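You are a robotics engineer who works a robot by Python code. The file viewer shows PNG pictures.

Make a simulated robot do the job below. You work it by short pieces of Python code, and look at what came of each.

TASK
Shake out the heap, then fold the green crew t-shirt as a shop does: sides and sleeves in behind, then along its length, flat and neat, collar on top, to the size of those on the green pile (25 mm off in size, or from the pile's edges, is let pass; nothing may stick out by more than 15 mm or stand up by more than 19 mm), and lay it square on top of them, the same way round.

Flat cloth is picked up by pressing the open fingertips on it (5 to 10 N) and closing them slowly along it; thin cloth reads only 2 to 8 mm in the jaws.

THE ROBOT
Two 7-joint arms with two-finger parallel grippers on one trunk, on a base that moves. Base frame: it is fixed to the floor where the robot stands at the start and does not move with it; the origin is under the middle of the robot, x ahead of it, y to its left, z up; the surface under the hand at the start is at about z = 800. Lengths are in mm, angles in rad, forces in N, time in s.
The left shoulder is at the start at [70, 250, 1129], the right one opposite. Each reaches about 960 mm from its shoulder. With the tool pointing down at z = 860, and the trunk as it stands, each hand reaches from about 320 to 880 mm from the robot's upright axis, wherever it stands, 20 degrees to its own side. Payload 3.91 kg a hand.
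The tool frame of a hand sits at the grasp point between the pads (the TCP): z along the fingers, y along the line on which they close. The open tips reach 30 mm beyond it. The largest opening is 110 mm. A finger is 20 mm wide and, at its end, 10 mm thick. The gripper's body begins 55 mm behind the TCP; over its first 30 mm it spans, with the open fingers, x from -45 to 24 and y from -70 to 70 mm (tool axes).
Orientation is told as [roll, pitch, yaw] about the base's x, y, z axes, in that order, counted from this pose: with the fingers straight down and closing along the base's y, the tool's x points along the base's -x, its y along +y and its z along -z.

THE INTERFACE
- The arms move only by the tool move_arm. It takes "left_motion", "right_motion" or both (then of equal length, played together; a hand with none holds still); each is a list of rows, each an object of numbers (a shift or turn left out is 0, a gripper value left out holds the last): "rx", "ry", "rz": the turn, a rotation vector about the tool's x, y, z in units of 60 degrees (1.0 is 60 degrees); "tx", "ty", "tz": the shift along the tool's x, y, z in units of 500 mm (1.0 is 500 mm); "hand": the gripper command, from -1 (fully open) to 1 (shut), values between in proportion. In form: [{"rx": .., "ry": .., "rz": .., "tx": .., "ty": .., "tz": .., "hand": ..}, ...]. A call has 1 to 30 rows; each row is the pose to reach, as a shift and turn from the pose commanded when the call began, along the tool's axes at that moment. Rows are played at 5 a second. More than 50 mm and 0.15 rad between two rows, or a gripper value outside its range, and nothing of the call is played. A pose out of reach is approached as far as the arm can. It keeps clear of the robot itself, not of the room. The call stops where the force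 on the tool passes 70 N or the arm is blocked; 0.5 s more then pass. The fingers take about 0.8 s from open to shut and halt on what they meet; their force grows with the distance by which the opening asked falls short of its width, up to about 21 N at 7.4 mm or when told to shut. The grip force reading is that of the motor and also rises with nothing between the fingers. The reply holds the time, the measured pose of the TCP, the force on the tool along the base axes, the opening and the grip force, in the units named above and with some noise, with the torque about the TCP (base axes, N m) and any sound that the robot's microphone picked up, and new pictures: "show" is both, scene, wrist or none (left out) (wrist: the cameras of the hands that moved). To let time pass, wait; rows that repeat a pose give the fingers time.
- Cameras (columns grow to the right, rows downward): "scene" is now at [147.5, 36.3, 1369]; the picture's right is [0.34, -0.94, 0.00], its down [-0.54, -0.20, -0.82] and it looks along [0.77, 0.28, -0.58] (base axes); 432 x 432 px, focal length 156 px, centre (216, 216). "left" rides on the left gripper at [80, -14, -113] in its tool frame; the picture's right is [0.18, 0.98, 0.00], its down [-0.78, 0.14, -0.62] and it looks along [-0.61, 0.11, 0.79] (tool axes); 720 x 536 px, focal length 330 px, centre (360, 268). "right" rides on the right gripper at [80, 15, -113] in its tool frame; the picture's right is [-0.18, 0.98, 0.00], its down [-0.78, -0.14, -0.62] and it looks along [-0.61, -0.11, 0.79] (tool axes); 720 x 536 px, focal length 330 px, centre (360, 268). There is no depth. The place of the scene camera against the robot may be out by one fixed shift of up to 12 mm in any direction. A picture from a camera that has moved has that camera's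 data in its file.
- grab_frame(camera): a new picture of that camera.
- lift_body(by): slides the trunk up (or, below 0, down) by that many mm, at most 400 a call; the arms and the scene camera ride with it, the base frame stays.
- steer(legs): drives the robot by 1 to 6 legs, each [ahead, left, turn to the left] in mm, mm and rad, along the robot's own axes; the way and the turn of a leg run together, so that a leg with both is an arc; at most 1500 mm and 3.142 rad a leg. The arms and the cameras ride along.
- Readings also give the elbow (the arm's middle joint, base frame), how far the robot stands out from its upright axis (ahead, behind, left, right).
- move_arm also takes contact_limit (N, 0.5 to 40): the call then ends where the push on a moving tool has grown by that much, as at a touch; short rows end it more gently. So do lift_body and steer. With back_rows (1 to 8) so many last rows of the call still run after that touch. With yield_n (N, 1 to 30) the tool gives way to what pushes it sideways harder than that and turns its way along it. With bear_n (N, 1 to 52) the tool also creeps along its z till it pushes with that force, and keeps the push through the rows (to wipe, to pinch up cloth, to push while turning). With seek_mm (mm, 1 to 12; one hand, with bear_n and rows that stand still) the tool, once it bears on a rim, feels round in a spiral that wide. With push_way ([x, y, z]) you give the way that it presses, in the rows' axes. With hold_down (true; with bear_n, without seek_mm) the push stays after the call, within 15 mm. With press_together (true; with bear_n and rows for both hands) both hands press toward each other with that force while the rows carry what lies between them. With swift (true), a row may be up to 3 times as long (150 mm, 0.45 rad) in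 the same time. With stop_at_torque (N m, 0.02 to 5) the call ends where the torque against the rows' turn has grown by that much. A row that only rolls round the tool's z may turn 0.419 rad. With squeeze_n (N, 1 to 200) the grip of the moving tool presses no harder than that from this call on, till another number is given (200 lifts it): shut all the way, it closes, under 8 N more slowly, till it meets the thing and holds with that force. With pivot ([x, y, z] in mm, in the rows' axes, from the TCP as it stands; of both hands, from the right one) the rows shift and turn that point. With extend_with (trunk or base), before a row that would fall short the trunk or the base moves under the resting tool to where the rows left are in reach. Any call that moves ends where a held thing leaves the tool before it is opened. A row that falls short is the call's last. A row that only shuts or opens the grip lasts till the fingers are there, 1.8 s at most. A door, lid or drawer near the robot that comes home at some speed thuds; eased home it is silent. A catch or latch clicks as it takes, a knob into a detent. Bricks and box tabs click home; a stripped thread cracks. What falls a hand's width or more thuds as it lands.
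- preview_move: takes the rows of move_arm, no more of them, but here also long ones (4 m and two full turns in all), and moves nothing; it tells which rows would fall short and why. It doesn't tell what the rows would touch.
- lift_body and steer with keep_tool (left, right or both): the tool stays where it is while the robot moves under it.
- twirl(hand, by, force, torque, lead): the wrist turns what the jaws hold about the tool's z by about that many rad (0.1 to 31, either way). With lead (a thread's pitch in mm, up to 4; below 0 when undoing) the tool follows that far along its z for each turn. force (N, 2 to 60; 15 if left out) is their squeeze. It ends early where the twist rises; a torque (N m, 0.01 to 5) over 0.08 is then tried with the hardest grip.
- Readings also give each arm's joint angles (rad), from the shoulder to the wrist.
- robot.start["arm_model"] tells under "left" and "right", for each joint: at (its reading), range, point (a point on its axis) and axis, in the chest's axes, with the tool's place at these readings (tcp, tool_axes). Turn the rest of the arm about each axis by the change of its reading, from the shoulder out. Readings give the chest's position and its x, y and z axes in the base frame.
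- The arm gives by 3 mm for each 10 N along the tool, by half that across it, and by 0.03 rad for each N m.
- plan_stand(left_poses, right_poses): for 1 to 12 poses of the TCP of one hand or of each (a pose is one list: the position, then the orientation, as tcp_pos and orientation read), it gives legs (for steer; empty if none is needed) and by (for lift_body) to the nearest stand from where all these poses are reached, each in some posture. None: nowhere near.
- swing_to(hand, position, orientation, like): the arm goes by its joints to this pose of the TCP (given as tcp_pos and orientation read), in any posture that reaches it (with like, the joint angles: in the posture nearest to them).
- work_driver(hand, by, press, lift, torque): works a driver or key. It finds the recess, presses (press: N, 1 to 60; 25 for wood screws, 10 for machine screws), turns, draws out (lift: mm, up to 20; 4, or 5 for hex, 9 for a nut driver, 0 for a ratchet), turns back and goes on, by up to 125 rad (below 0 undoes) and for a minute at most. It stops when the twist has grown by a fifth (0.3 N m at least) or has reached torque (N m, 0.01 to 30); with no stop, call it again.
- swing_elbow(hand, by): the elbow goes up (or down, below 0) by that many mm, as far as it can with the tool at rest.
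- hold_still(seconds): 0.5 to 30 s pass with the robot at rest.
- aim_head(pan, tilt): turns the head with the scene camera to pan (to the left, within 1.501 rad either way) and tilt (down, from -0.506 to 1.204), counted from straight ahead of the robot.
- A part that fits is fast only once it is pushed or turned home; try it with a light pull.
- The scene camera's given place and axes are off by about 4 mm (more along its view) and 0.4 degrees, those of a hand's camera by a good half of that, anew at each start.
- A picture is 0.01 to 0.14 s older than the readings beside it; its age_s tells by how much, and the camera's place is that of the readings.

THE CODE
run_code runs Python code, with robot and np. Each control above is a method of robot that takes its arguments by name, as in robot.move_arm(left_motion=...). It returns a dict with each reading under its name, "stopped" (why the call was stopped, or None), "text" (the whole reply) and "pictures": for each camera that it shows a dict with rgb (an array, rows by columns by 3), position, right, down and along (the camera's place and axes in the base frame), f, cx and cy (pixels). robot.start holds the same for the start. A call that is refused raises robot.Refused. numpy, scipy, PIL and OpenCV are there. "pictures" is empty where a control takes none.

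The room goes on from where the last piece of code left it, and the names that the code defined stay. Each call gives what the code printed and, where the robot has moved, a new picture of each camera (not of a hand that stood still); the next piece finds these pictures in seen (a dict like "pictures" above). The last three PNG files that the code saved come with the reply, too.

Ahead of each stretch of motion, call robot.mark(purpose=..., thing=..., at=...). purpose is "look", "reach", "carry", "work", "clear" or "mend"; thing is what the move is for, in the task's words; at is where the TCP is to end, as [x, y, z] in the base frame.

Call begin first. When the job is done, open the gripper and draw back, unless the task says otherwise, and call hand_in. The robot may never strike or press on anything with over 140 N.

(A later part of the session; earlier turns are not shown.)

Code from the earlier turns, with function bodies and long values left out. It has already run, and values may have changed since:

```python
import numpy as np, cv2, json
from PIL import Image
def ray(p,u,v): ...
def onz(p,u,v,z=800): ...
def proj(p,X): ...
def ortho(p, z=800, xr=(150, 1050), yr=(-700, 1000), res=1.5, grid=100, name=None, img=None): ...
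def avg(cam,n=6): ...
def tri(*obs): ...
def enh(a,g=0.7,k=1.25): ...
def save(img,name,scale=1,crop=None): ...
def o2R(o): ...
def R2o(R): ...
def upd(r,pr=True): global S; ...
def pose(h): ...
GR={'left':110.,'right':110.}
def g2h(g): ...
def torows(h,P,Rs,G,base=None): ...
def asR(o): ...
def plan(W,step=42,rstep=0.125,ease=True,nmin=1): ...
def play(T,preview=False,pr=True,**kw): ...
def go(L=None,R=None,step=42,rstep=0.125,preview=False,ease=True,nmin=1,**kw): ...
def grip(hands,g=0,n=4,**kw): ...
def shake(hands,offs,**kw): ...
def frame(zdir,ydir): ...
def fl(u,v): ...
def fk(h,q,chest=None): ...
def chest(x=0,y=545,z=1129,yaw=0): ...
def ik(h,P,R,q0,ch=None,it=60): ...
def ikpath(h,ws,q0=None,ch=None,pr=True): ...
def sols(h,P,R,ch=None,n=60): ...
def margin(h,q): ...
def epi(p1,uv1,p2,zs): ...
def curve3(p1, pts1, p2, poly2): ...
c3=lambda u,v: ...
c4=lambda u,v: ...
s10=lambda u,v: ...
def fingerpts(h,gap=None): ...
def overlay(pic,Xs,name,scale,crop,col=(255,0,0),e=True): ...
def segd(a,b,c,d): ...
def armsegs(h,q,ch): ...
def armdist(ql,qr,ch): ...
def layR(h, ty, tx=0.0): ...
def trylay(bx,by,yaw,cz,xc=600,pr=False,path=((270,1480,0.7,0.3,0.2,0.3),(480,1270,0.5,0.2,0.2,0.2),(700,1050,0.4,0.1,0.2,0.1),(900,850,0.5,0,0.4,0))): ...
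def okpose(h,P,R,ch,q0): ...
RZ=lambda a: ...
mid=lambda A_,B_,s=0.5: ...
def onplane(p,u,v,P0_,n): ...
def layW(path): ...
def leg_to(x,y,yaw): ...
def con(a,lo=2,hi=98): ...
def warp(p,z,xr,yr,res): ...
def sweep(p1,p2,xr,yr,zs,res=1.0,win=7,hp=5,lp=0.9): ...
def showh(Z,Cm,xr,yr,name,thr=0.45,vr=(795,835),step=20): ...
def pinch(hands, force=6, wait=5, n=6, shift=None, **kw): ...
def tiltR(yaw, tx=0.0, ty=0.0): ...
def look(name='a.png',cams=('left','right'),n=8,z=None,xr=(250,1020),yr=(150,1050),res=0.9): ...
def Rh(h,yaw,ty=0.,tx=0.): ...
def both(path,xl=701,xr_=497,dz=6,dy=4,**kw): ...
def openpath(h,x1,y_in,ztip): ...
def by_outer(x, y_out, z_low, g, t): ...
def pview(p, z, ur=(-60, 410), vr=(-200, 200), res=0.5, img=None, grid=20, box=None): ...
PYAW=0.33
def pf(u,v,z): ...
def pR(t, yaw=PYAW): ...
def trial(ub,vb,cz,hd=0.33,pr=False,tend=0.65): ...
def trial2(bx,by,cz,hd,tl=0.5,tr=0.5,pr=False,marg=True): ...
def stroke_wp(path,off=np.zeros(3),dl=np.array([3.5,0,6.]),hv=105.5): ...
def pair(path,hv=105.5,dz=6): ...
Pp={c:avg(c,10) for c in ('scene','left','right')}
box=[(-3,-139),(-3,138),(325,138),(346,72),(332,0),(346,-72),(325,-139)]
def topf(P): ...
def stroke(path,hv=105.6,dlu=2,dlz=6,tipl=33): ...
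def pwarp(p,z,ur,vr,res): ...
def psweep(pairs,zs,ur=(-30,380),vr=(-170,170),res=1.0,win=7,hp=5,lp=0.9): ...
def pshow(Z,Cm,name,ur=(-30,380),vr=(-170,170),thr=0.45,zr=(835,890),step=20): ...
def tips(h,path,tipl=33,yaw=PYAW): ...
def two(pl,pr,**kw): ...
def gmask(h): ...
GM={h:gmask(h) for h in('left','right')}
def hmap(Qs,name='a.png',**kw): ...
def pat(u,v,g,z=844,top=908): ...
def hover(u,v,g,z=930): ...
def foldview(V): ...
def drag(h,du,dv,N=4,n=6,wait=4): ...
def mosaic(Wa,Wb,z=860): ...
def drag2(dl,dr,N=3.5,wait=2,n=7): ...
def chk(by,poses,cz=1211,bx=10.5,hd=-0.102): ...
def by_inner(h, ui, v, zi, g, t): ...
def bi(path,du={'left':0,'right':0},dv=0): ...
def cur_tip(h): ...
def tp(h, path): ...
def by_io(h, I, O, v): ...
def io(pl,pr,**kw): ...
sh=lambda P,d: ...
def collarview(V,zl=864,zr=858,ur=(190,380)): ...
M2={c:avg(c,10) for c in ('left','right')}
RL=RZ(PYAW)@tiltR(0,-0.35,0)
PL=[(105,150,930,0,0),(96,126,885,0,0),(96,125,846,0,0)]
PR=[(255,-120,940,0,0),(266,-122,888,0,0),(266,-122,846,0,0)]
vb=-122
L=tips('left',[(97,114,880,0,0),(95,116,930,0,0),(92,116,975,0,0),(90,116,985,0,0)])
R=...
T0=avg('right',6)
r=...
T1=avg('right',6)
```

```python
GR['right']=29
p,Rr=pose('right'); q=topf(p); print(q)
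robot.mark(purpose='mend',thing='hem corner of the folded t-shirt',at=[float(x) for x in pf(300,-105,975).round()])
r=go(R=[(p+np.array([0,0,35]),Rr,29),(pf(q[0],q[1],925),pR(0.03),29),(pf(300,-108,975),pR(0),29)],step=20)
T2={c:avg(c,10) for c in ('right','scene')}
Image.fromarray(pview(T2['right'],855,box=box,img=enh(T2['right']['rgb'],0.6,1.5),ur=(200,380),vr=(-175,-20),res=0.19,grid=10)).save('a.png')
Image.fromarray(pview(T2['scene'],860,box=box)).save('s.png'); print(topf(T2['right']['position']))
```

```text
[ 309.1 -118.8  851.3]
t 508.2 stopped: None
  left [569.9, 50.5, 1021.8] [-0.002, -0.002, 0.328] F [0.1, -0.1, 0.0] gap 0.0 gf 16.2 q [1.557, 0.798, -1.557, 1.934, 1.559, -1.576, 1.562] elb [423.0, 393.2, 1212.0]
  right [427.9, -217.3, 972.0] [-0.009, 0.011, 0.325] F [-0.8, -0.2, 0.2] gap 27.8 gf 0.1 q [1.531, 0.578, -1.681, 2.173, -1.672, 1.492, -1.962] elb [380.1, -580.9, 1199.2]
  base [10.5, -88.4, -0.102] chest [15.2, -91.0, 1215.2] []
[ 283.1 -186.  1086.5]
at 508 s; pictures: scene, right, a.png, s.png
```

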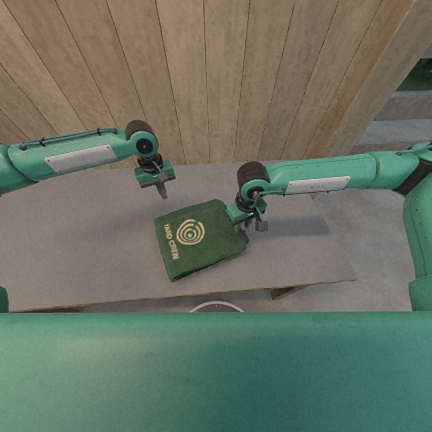

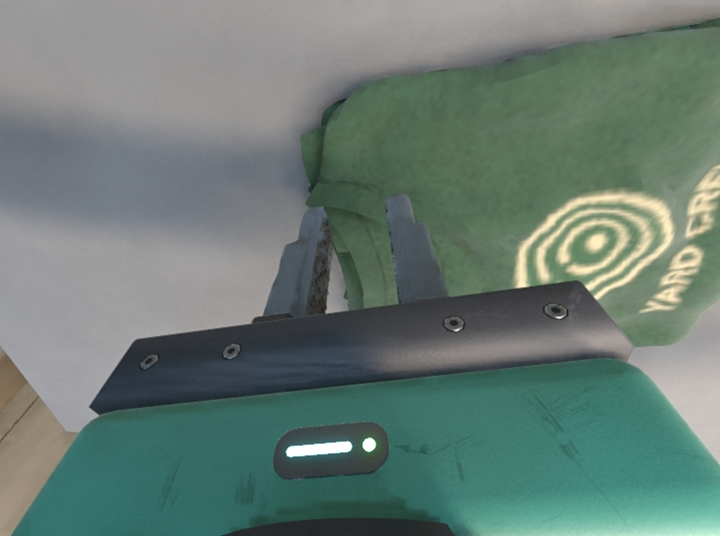

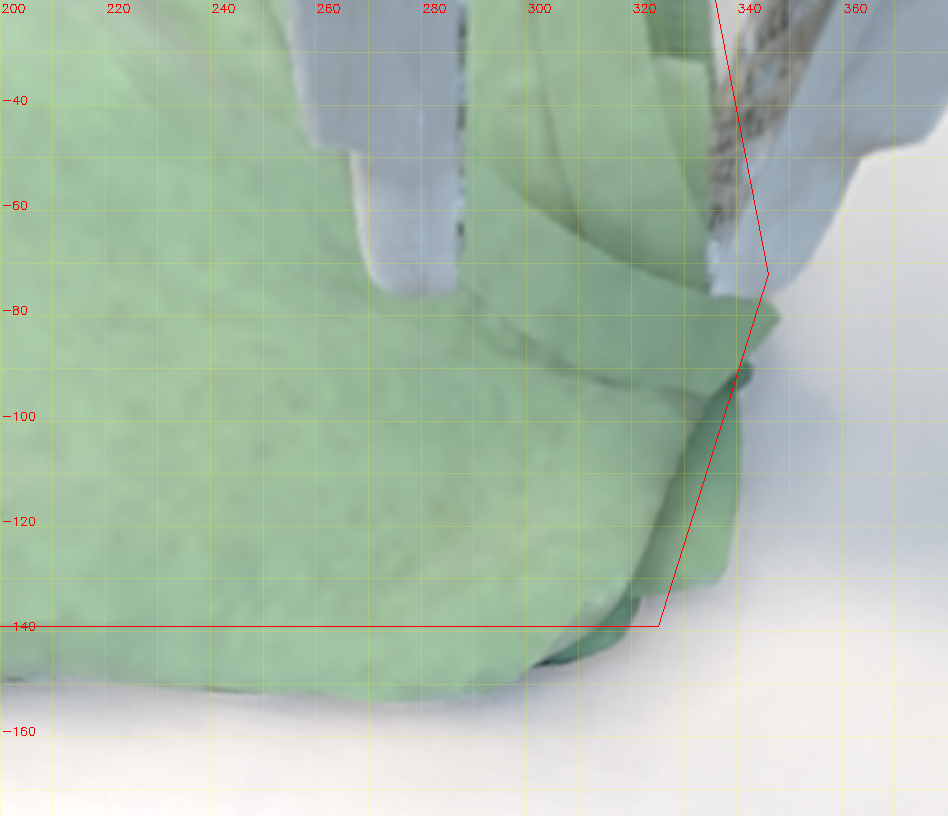

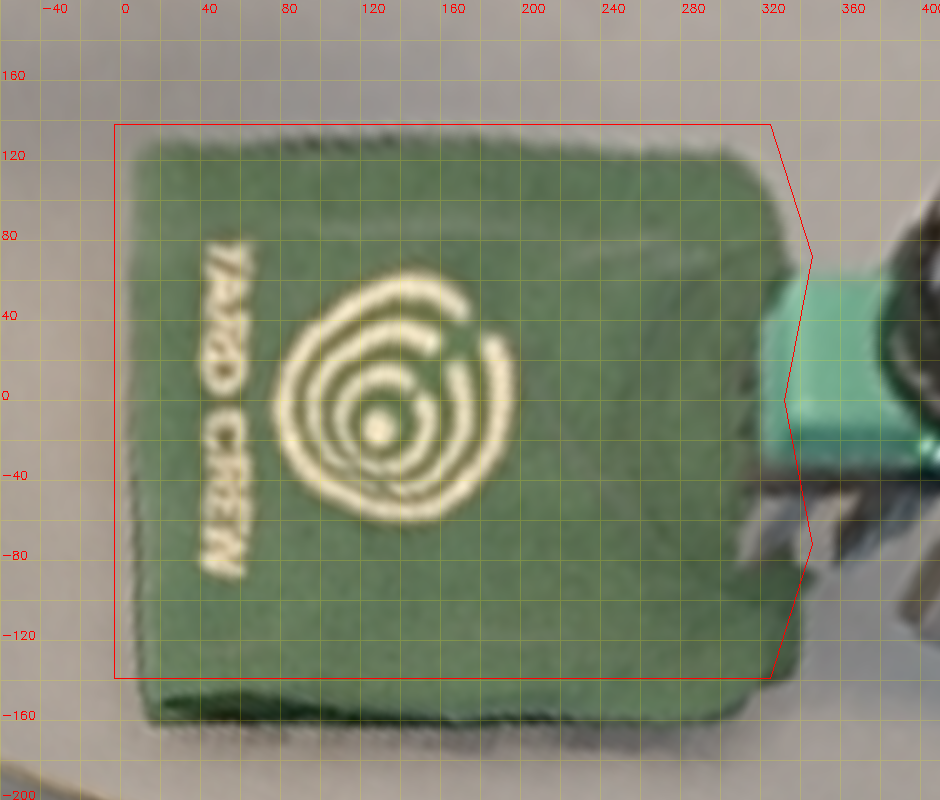

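```python
robot.mark(purpose='look',thing='outline and flatness of the folded t-shirt',at=[float(x) for x in pf(105,-90,1018).round()])
O1={'left':avg('left',10),'right':dict(T2['right'])}
GM29=GM['right'].copy(); cv2.rectangle(GM29,(245,185),(465,330),0,-1); O1['right']['mask']=GM29; O1['left']['mask']=GM['left']
r=two([(170,114,985,0,0)],[(205,-92,985,0,0)],step=32); O2={c:avg(c,10) for c in ('left','right')}
r=two([(255,114,985,0,0)],[(105,-90,985,0,0)],step=32); O3={c:avg(c,10) for c in ('left','right')}
for Q in (O2,O3):
    for h in GM: Q[h]['mask']=GM[h]
Z,C=hmap([O1,O2,O3]); Image.fromarray(mosaic({'left':O1['left'],'right':O3['right']},{'left':O3['left'],'right':O2['right']},856)).save('b.png')
print([topf(Q[c]['position']) for Q in (O1,O2,O3) for c in Q])
```

```text
t 509.6 stopped: None
  left [595.9, -25.5, 1024.1] [-0.002, 0.0, 0.328] F [0.0, 0.0, -0.2] gap 0.0 gf 16.0 q [1.55, 0.593, -1.541, 1.777, 1.553, -1.59, 1.609] elb [466.0, 323.1, 1209.0]
  right [411.4, -123.2, 1017.6] [-0.008, -0.002, 0.33] F [-0.4, -0.5, -0.3] gap 0.0 gf 16.3 q [1.581, 0.321, -1.599, 2.11, -1.581, 1.553, -1.78] elb [429.1, -491.2, 1219.1]
  base [10.5, -88.5, -0.102] chest [15.5, -91.0, 1215.2] []
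t 511.0 stopped: None
  left [623.2, -106.5, 1023.9] [-0.002, 0.0, 0.328] F [-0.4, 0.2, 0.1] gap 0.0 gf 16.5 q [1.559, 0.379, -1.55, 1.566, 1.555, -1.585, 1.613] elb [493.8, 242.9, 1211.0]
  right [380.5, -28.4, 1017.2] [-0.002, -0.003, 0.33] F [-0.4, -0.4, -0.1] gap 0.0 gf 16.2 q [1.574, 0.061, -1.59, 2.0, -1.583, 1.553, -1.628] elb [454.1, -390.0, 1216.1]
  base [10.5, -88.4, -0.102] chest [15.6, -91.1, 1214.6] []
[array([ 105.3,   34. , 1135.3]), array([ 283.1, -186. , 1086.5]), array([ 185.7,   34.1, 1137.4]), array([ 189. , -172.8, 1130.9]), array([ 270.9,   34. , 1137.2]), array([  90.3, -171.6, 1130.7])]
at 511 s; pictures: scene, right, left, a.png, b.png
```

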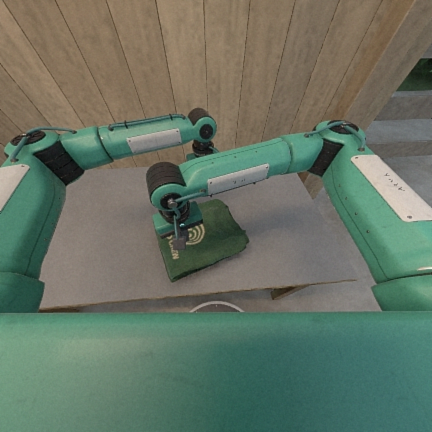

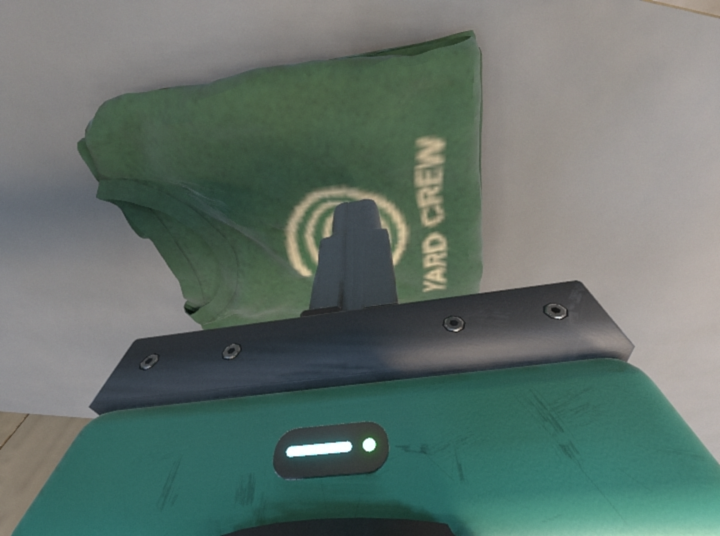

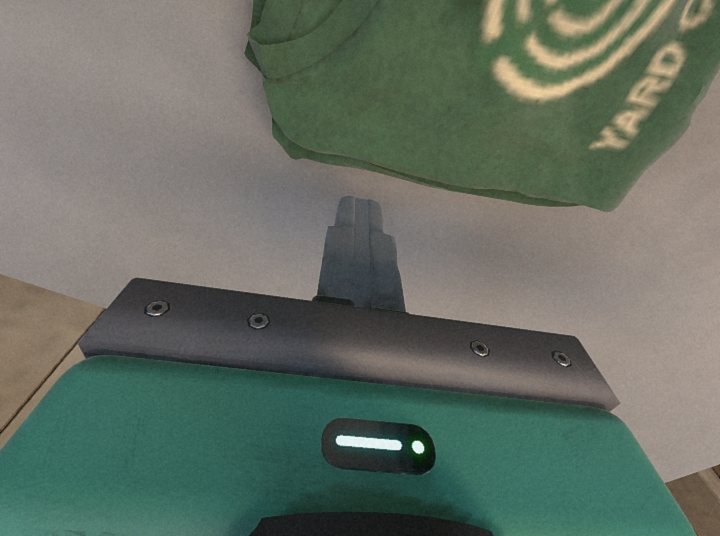

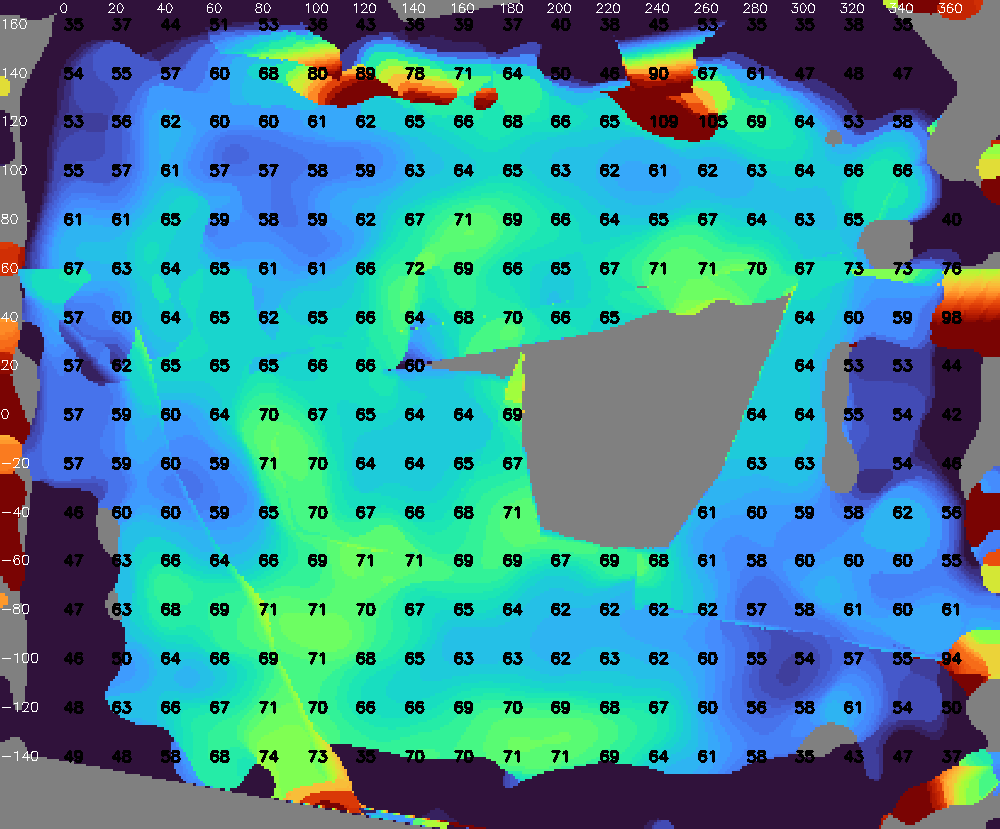

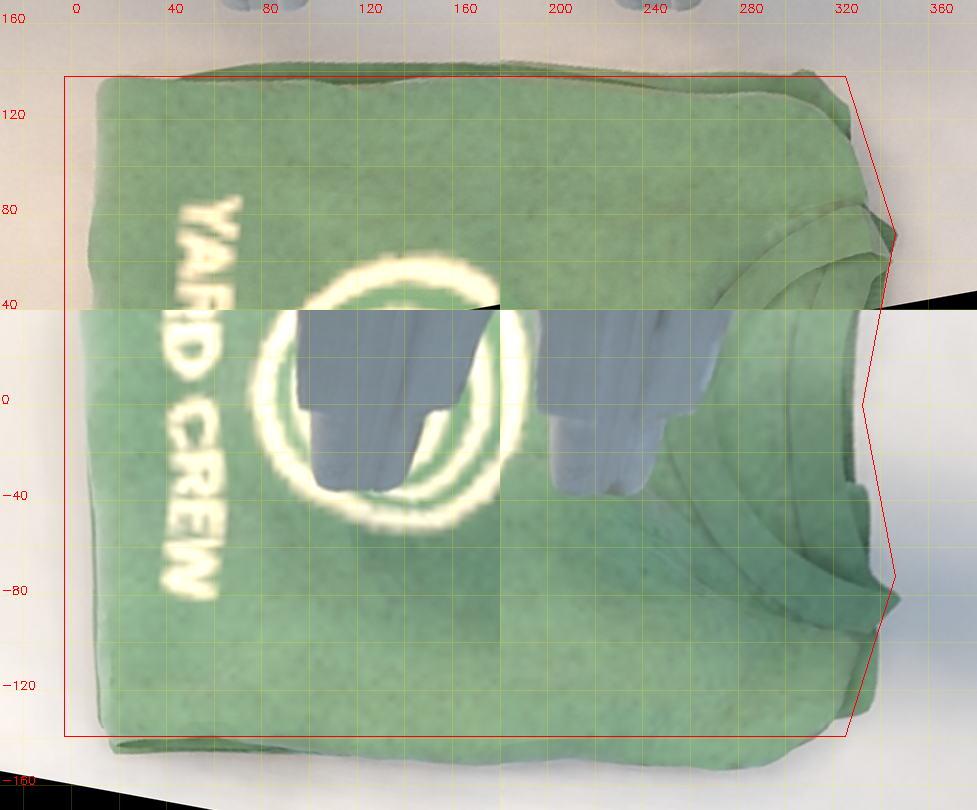

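```python
robot.mark(purpose='mend',thing='collar end of the folded t-shirt',at=[float(x) for x in pf(276,-110,870).round()])
PL=[(275,102,935,0,0),(282,98,888,0,0),(282,98,849,0,0)]
PR=[(245,-115,935,0,0),(273,-120,888,0,0),(274,-120,847,0,0)]
r=two(PL,PR,step=32,preview=True)
if 'every row' in r['text']:
    r=two(PL,PR,step=32)
    if not r['stopped']:
        r=drag2((3,12),(2,10),N=4.2,wait=4,n=6); N2={c:avg(c,6) for c in ('left','right','scene')}
        Image.fromarray(collarview(N2,zl=860,zr=854)).save('a.png'); Image.fromarray(pview(N2['scene'],860,box=box)).save('s.png')
```

```text
10 rows; every row is in reach
t 514.2 stopped: None
  left [617.1, -136.1, 887.2] [0.005, 0.0, 0.335] F [-0.2, -0.2, 0.7] gap 0.0 gf 16.6 q [1.386, 0.291, -1.665, 1.464, 1.405, -1.41, 1.628] elb [494.1, 208.9, 1142.9]
  right [408.0, -197.8, 879.8] [0.005, 0.002, 0.33] F [-0.2, -0.4, -0.2] gap 0.0 gf 16.2 q [1.381, 0.518, -1.803, 2.142, -1.892, 1.388, -1.897] elb [387.1, -561.0, 1143.8]
  base [10.5, -88.5, -0.102] chest [15.5, -92.4, 1216.0] []
t 516.7 stopped: None
  left [628.6, -135.2, 879.1] [0.005, 0.0, 0.335] F [-1.3, 0.0, 1.5] gap 0.0 gf 16.8 q [1.374, 0.279, -1.663, 1.415, 1.401, -1.403, 1.592] elb [493.8, 204.9, 1137.9]
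  right [417.6, -196.4, 871.4] [0.005, 0.002, 0.332] F [-1.2, -0.5, 1.1] gap 0.0 gf 16.7 q [1.37, 0.51, -1.806, 2.103, -1.895, 1.375, -1.923] elb [388.0, -558.0, 1140.0]
  base [10.5, -88.5, -0.102] chest [15.0, -92.3, 1216.0] []
[286.2 109.8 879.1] [ 275.7 -109.7  871.4]
at 517 s; pictures: scene, right, left, a.png, s.png
```

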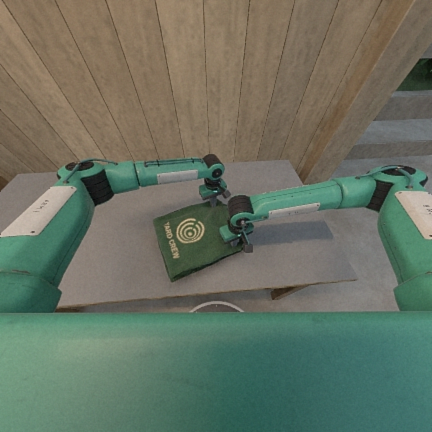

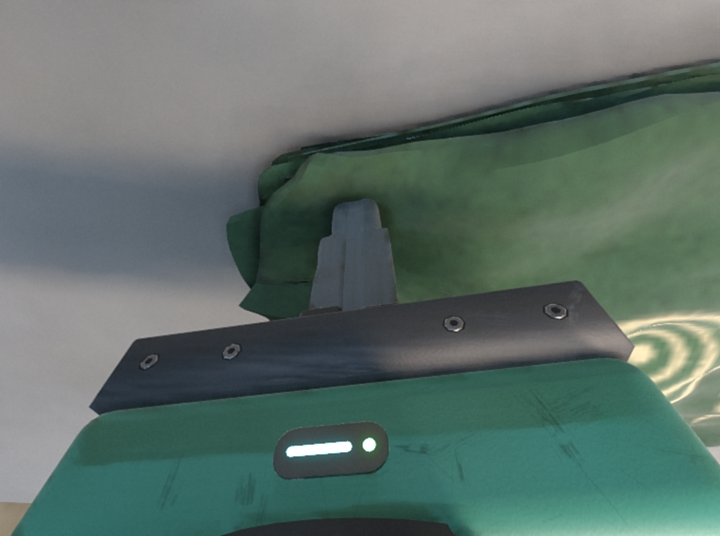

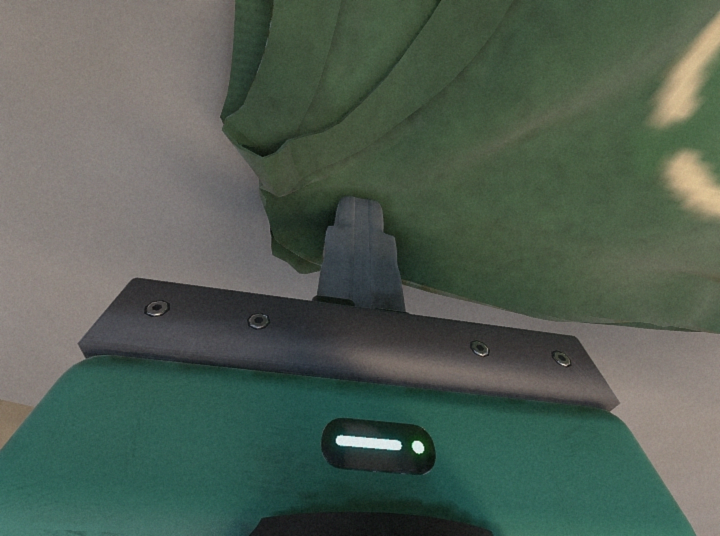

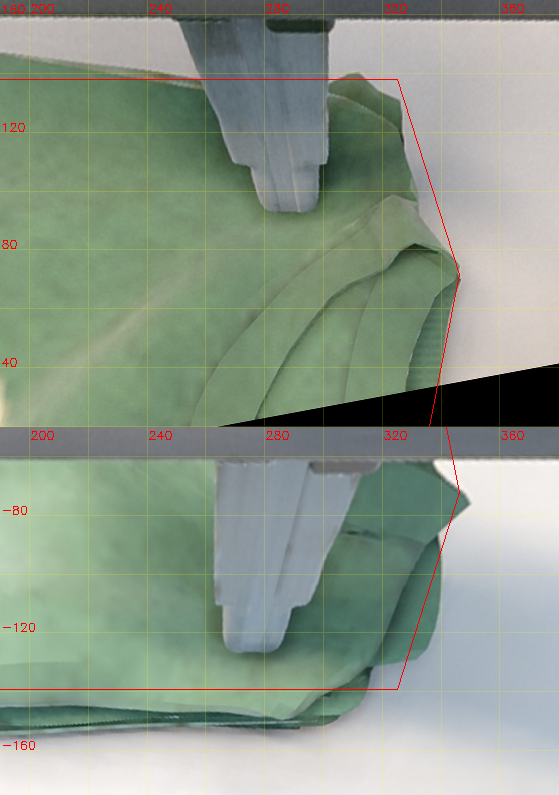

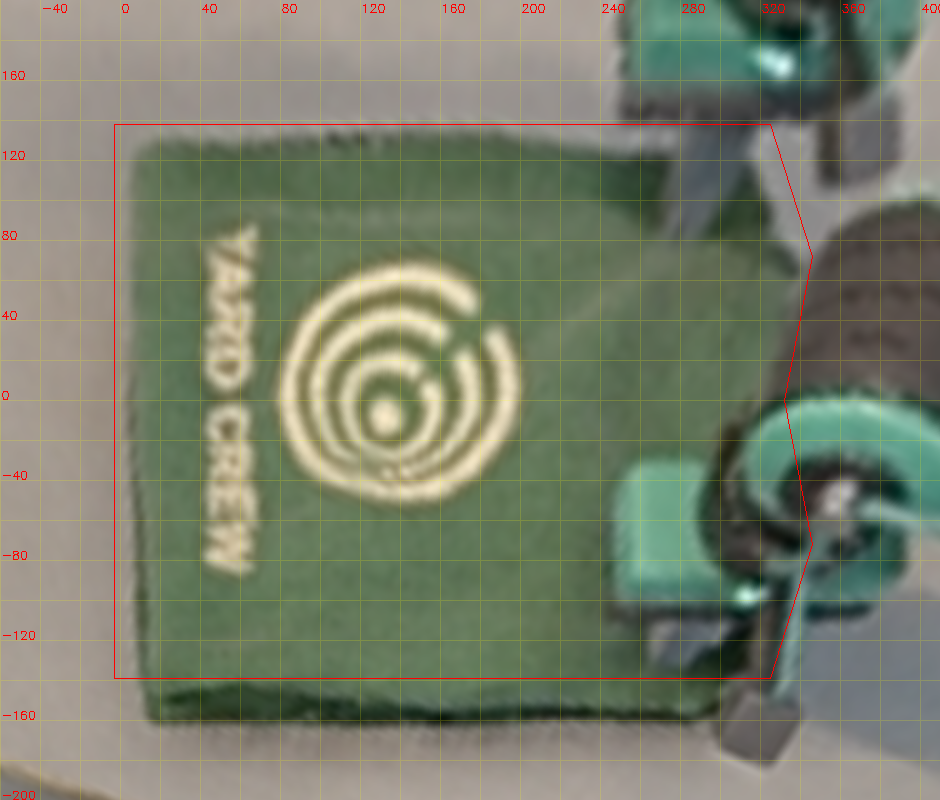

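```python
L=tips('left',[(285,110,880,0,10),(270,130,940,0,40),(240,160,1000,0,70),(215,185,1030,0,90)])
R=tp('right',[(276,-110,878,0,8),(312,-115,886,0.06,36),(333,-118,872,0.12,42),(333,-118,856,0.12,42)])
for P,Rr,g in R: print(topf(P),R2o(Rr).round(2),g)
assert all(P[2]>880 and Rr[2,2]<-0.98 for P,Rr,g in R)
robot.mark(purpose='work',thing='tuck in the hem corner of the folded t-shirt',at=[float(x) for x in pf(319,-118,872).round()])
r=go(L=L,R=R,step=30)
if not r['stopped']:
    r=go(R=tp('right',[(333,-118,842,0.12,42)]),step=4,ease=False,contact_limit=5); T0=avg('right',6)
if not r['stopped']:
    r=go(R=tp('right',[(324,-118,842,0.12,24),(316,-118,842,0.12,6)]),step=3,nmin=6,ease=False,contact_limit=8); T1=avg('right',6)
    Image.fromarray(np.hstack([np.clip(enh(p['rgb'],0.6,1.5),0,255).astype(np.uint8)[100:320,260:460] for p in (T0,T1)])).resize((1100,605),Image.BICUBIC).save('a.png')
```

```text
[ 276. -110.  908.] [0.   0.   0.33] 8
[ 313.8 -115.   915.9] [0.06 0.   0.33] 36
[ 336.6 -118.   901.8] [0.12 0.   0.33] 42
[ 336.6 -118.   885.8] [0.12 0.   0.33] 42
t 519.2 stopped: None
  left [677.7, -44.5, 1068.6] [-0.003, -0.002, 0.328] F [0.0, 0.2, 0.2] gap 90.2 gf 0.1 q [1.611, 0.464, -1.51, 1.457, 1.593, -1.646, 1.422] elb [485.1, 275.1, 1230.9]
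  right [429.5, -256.8, 885.4] [0.121, 0.002, 0.33] F [-0.3, -0.3, -0.2] gap 41.9 gf 0.1 q [1.372, 0.73, -1.754, 2.135, -1.808, 1.286, -2.136] elb [335.1, -627.0, 1149.0]
  base [10.5, -88.5, -0.102] chest [15.4, -92.1, 1214.1] []
t 520.4 stopped: None
  left [678.2, -45.0, 1068.5] [-0.003, -0.002, 0.328] F [-0.2, 0.0, -0.2] gap 90.2 gf 0.1 q [1.611, 0.461, -1.51, 1.456, 1.592, -1.648, 1.421] elb [485.1, 275.1, 1230.9]
  right [429.9, -256.8, 872.0] [0.12, 0.0, 0.331] F [-0.3, -0.4, 0.3] gap 41.9 gf 0.0 q [1.349, 0.724, -1.766, 2.121, -1.834, 1.271, -2.14] elb [334.0, -626.1, 1142.1]
  base [10.5, -88.5, -0.102] chest [15.4, -92.0, 1214.1] []
t 522.3 stopped: None
  left [678.1, -44.9, 1068.6] [-0.003, -0.002, 0.328] F [-0.2, 0.1, -0.2] gap 90.2 gf 0.1 q [1.611, 0.461, -1.51, 1.456, 1.592, -1.648, 1.421] elb [485.1, 275.1, 1230.9]
  right [423.2, -239.6, 872.1] [0.122, 0.0, 0.33] F [-0.4, -0.4, 0.4] gap 6.5 gf 0.1 q [1.342, 0.686, -1.763, 2.128, -1.847, 1.278, -2.093] elb [343.9, -613.9, 1137.8]
  base [10.5, -88.5, -0.102] chest [15.3, -91.9, 1214.1] []
at 523 s; pictures: scene, right, left, a.png
```

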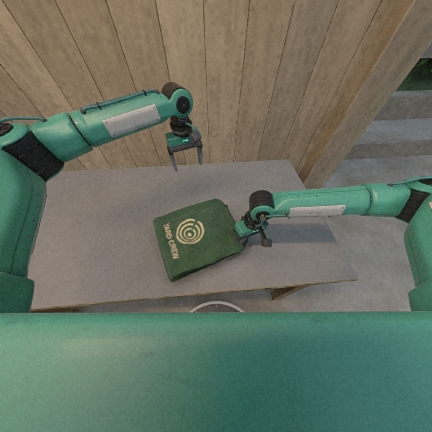

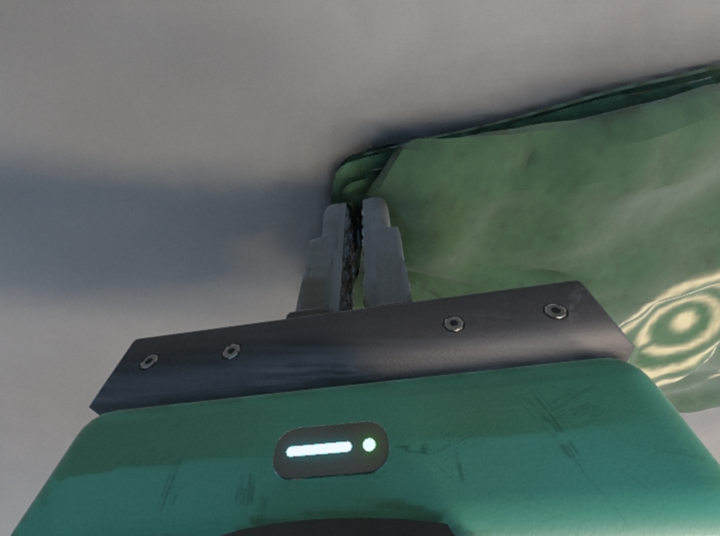

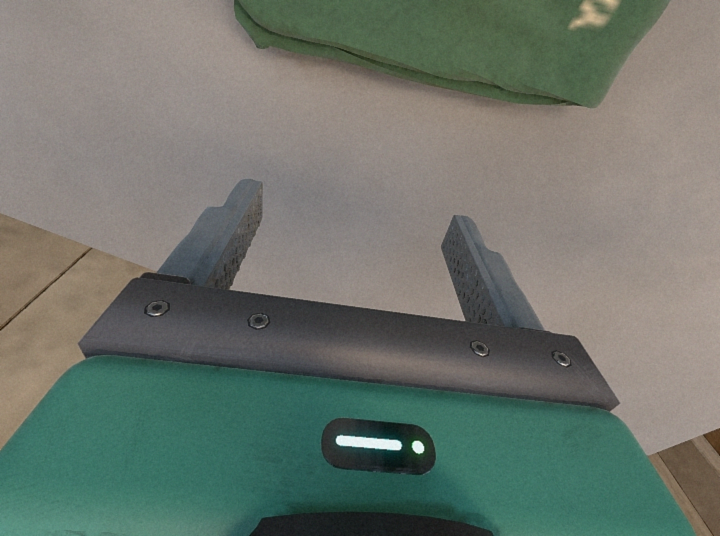

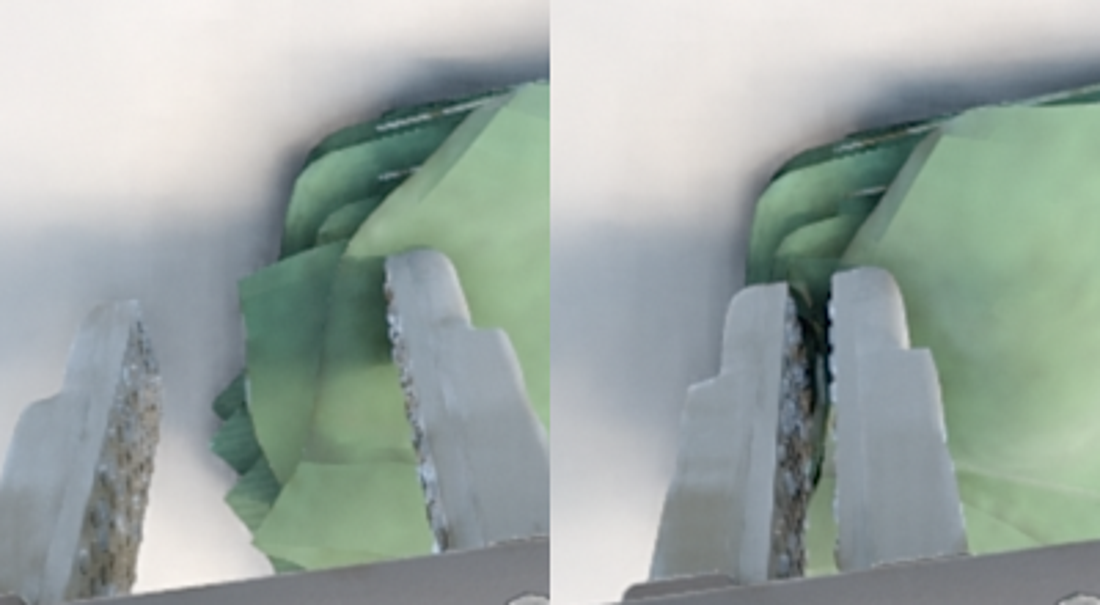

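```python
robot.mark(purpose='clear',thing='folded green crew t-shirt',at=[float(x) for x in pf(290,-100,1000).round()])
r=go(R=tp('right',[(316,-118,875,0.1,6),(305,-108,935,0.03,6),(290,-100,970,0,6)]),step=24)
T3={c:avg(c,10) for c in ('right','scene','left')}
Image.fromarray(pview(T3['right'],855,box=box,img=enh(T3['right']['rgb'],0.6,1.5),ur=(200,380),vr=(-175,-20),res=0.19,grid=10)).save('a.png')
Image.fromarray(pview(T3['left'],858,box=box,img=enh(T3['left']['rgb'],0.7,1.4),ur=(-30,380),vr=(70,180),res=0.41,grid=10)).save('b.png')
Image.fromarray(pview(T3['scene'],860,box=box)).save('s.png'); print([topf(T3[c]['position']) for c in T3])
```

```text
t 524.7 stopped: None
  left [678.2, -44.7, 1068.5] [-0.003, -0.002, 0.328] F [0.0, 0.2, -0.4] gap 90.2 gf 0.0 q [1.611, 0.461, -1.511, 1.456, 1.592, -1.646, 1.421] elb [485.1, 275.1, 1230.9]
  right [431.2, -207.4, 999.2] [-0.002, 0.0, 0.328] F [-0.5, -0.4, -0.1] gap 6.5 gf 0.1 q [1.573, 0.555, -1.644, 2.168, -1.614, 1.513, -1.955] elb [386.0, -573.7, 1214.9]
  base [10.5, -88.5, -0.102] chest [15.8, -91.9, 1215.1] []
[array([ 275.8, -180.7, 1112.9]), array([ 101. , -336.3, 1425.4]), array([ 230.2,  105.6, 1181.8])]
at 525 s; pictures: scene, right, a.png, b.png, s.png
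```

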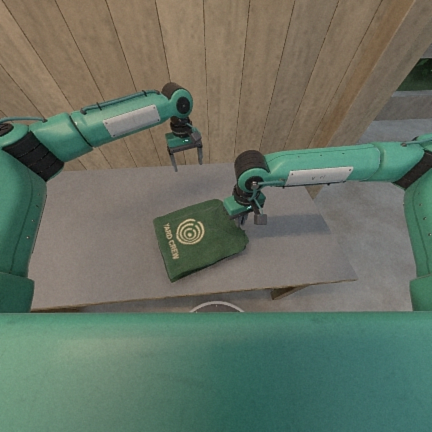

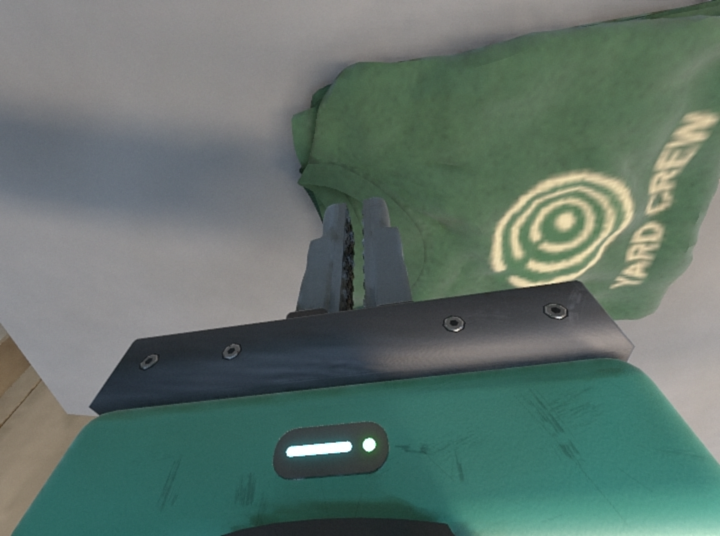

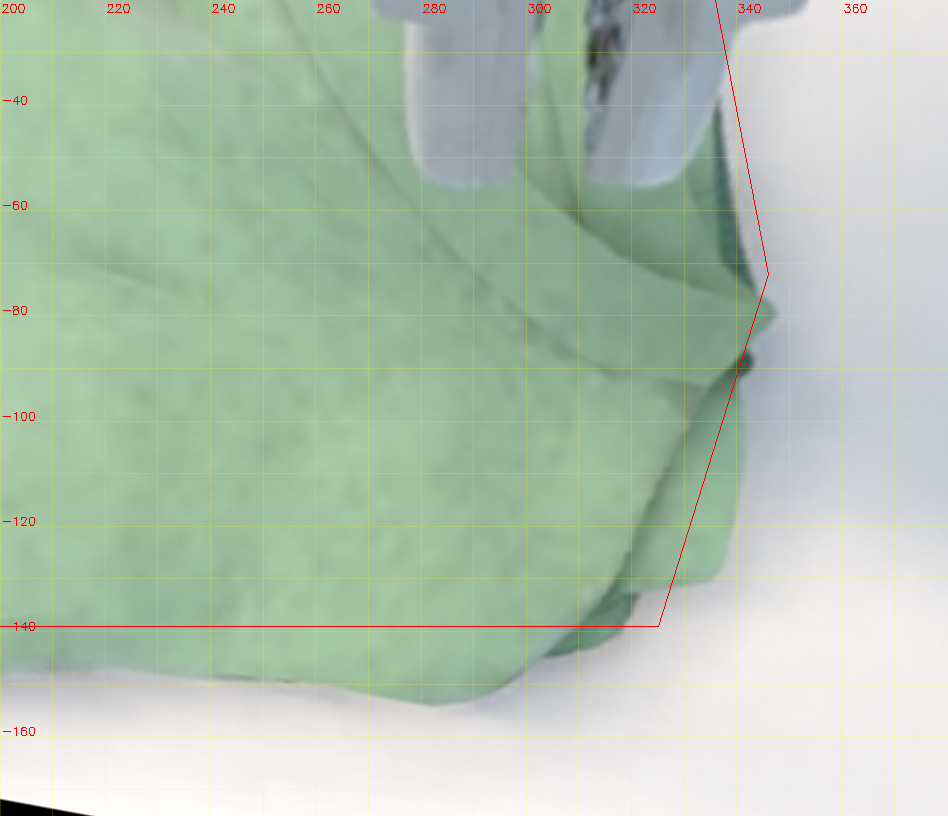

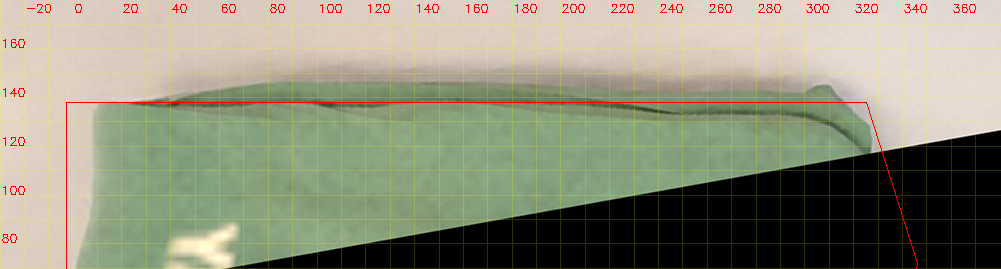

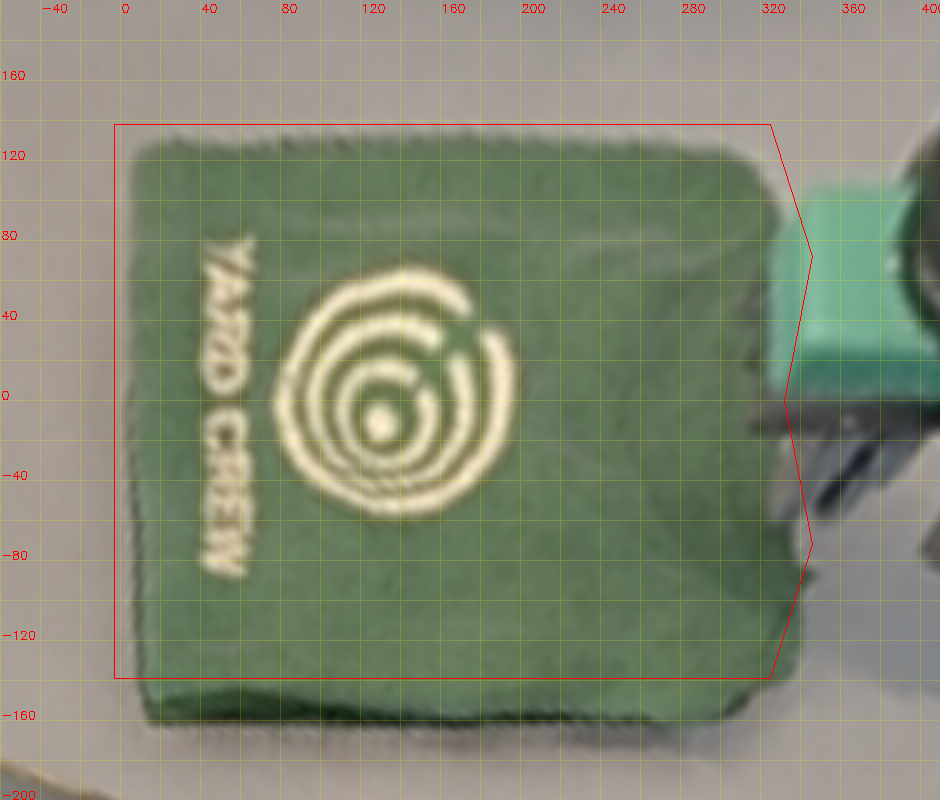

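```python
R=tp('right',[(272,-124,900,0,24),(268,-127,868,0,26),(268,-127,849,0,26)])
assert all(P[2]>875 and Rr[2,2]<-0.98 for P,Rr,g in R)
robot.mark(purpose='work',thing='square the near side of the folded t-shirt',at=[float(x) for x in pf(271,-110,870).round()])
r=go(R=R,step=26)
if not r['stopped']:
    r=drag('right',3,17,N=5,n=8,wait=4)
    robot.mark(purpose='clear',thing='folded green crew t-shirt',at=[float(x) for x in pf(255,-95,1010).round()])
    r=go(R=tp('right',[(271,-110,878,0,26),(262,-100,945,0,10),(255,-95,980,0,0)]),step=26)
    T4={c:avg(c,10) for c in ('right','scene','left')}
    Image.fromarray(pview(T4['right'],858,box=box,img=enh(T4['right']['rgb'],0.6,1.5),ur=(60,380),vr=(-175,-20),res=0.32,grid=10)).save('a.png')
    Image.fromarray(pview(T4['left'],858,box=box,img=enh(T4['left']['rgb'],0.7,1.4),ur=(-30,380),vr=(70,180),res=0.41,grid=10)).save('b.png')
```

```text
t 526.5 stopped: None
  left [678.1, -44.7, 1068.6] [-0.003, -0.002, 0.328] F [0.1, 0.4, -0.3] gap 90.2 gf 0.0 q [1.611, 0.461, -1.511, 1.456, 1.592, -1.646, 1.421] elb [485.1, 275.1, 1230.9]
  right [398.5, -194.6, 878.0] [-0.004, -0.002, 0.33] F [-0.3, 0.0, 0.7] gap 24.4 gf 0.0 q [1.384, 0.504, -1.82, 2.162, -1.908, 1.391, -1.857] elb [390.0, -557.1, 1144.0]
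  base [10.5, -88.5, -0.102] chest [15.6, -91.9, 1214.9] []
t 529.3 stopped: None
  left [678.0, -44.6, 1068.6] [-0.003, -0.002, 0.328] F [0.1, 0.4, -0.3] gap 90.2 gf 0.0 q [1.611, 0.461, -1.511, 1.454, 1.592, -1.646, 1.421] elb [485.1, 275.1, 1230.9]
  right [415.4, -191.9, 869.9] [-0.002, -0.002, 0.33] F [-2.1, -0.1, 2.1] gap 24.4 gf 0.0 q [1.377, 0.494, -1.819, 2.107, -1.902, 1.375, -1.901] elb [391.0, -552.9, 1141.0]
  base [10.5, -88.5, -0.102] chest [15.3, -91.8, 1214.9] []
[ 270.8 -110.3  869.9]
t 531.2 stopped: None
  left [678.4, -44.6, 1068.2] [-0.003, -0.002, 0.328] F [0.0, 0.3, -0.4] gap 90.2 gf 0.0 q [1.611, 0.461, -1.511, 1.456, 1.592, -1.646, 1.421] elb [485.1, 275.1, 1230.9]
  right [424.8, -172.2, 1009.2] [-0.002, -0.002, 0.328] F [-0.3, -0.1, 0.3] gap 0.0 gf 16.7 q [1.576, 0.461, -1.618, 2.147, -1.597, 1.532, -1.881] elb [406.2, -542.0, 1216.2]
  base [10.5, -88.5, -0.102] chest [15.8, -91.8, 1214.9] []
at 531 s; pictures: scene, right, a.png, b.png
```

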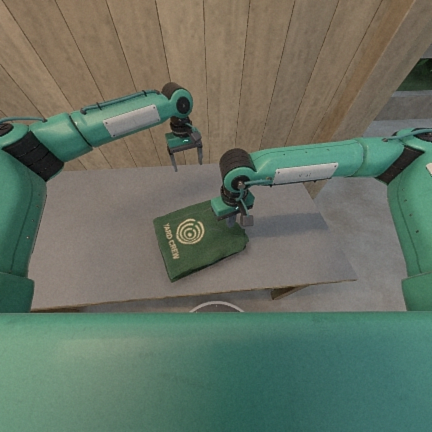

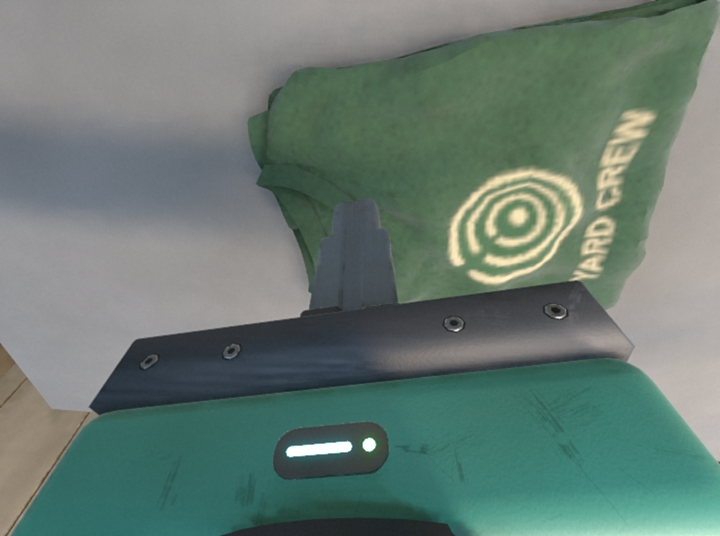

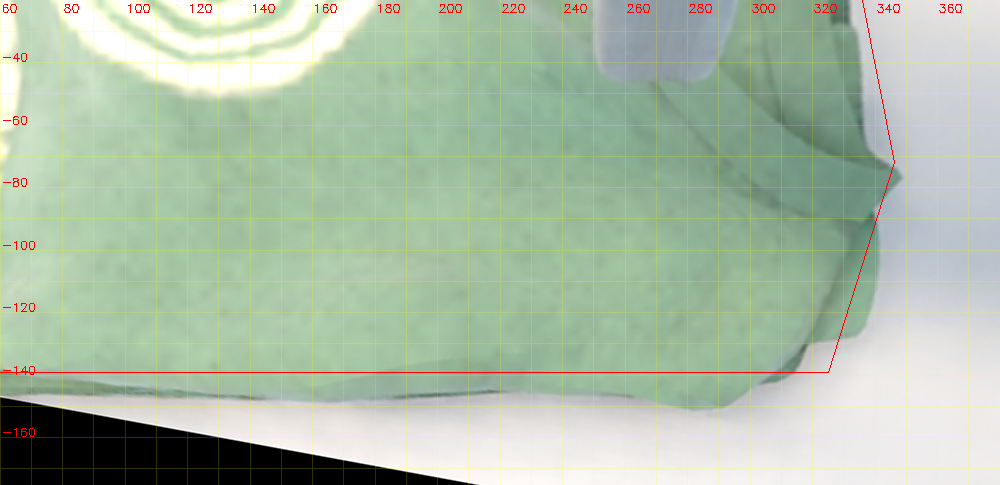

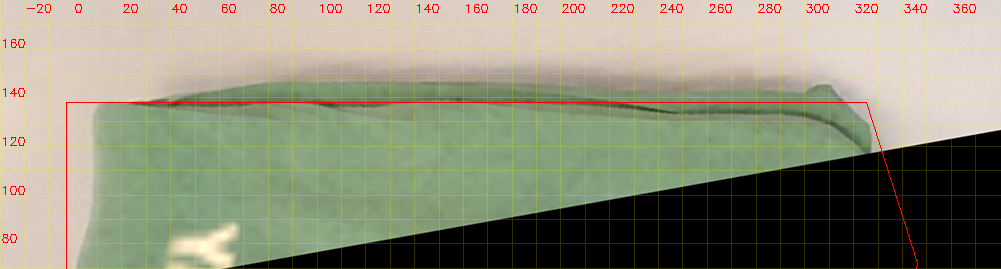

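```python
robot.mark(purpose='clear', thing='green crew t-shirt', at=[float(x) for x in pf(230,-125,1080)])
r=go(R=[(pf(230,-125,1080),pR(0),90)],step=30)
try:
    print(r['text'][:1500])
except Exception as e:
    print(r)
```

```text
t 532.4 stopped: None
  left [678.4, -44.3, 1068.2] [-0.003, -0.002, 0.328] F [-0.1, -0.1, -0.2] gap 90.2 gf 0.0 q [1.625, 0.461, -1.529, 1.454, 1.606, -1.637, 1.421] elb [485.0, 274.9, 1234.0]
  right [388.2, -157.7, 1080.4] [0.0, -0.002, 0.33] F [-0.2, -0.4, -0.1] gap 90.2 gf 0.2 q [1.702, 0.421, -1.515, 2.211, -1.415, 1.588, -1.772] elb [410.0, -527.0, 1263.0]
  base [10.5, -88.5, -0.102] chest [15.7, -91.3, 1212.9] []
clock: 532.4
left_tcp_pos: [678.4, -44.3, 1068.2]
left_orientation: [-0.003, -0.002, 0.328]
left_ft_force: [-0.1, -0.1, -0.2]
left_torque: [0.02, -0.01, 0.02]
left_finger_gap: 90.2
left_grasp_force: 0.0
left_joint angles: [1.625, 0.461, -1.529, 1.454, 1.606, -1.637, 1.421]
left_elbow: [485.0, 274.9, 1234.0]
right_tcp_pos: [388.2, -157.7, 1080.4]
right_orientation: [0.0, -0.002, 0.33]
right_ft_force: [-0.2, -0.4, -0.1]
right_torque: [0.05, -0.04, 0.01]
right_finger_gap: 90.2
right_grasp_force: 0.2
right_joint angles: [1.702, 0.421, -1.515, 2.211, -1.415, 1.588, -1.772]
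right_elbow: [410.0, -527.0, 1263.0]
right joints allow a turn about the tool's z of: [4.887, -1.222]
trunk travel left (down, up): [-651.0, 289.0]
robot x, y, heading: [10.5, -88.5, -0.102]
stands out: [710.0, 290.0, 480.0, 460.0]
chest position: [15.7, -91.3, 1212.9]
chest axes: [[0.9953, -0.097, -0.0043], [0.097, 0.9953, -0.0003], [0.0043, -0.0001, 1.0]]
head pan, tilt: [0.002, 0.948]
stops so far: 2, the hardest at 74 N
at 532 s; pictures: scene, right
```

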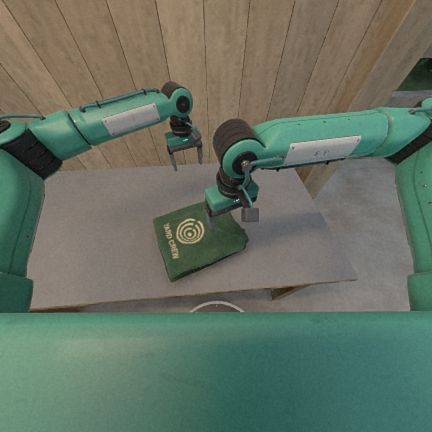

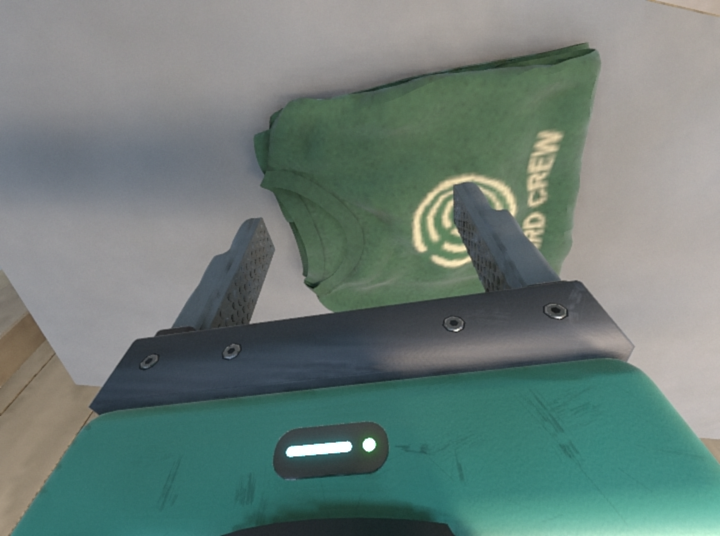

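```python
from PIL import Image
A={c:avg(c,6) for c in ['left','right','scene']}
for c in ['left','right']:
    Image.fromarray(np.clip(A[c]['rgb'],0,255).astype(np.uint8)).resize((1080,804),Image.BICUBIC).save(f'final_{c}.png')
im=Image.fromarray(np.clip(A['scene']['rgb'],0,255).astype(np.uint8)).crop((135,180,275,300)).resize((980,840),Image.BICUBIC)
im.save('final_scene.png')
```

```text
at 532 s; pictures: final_left.png, final_right.png, final_scene.png
```

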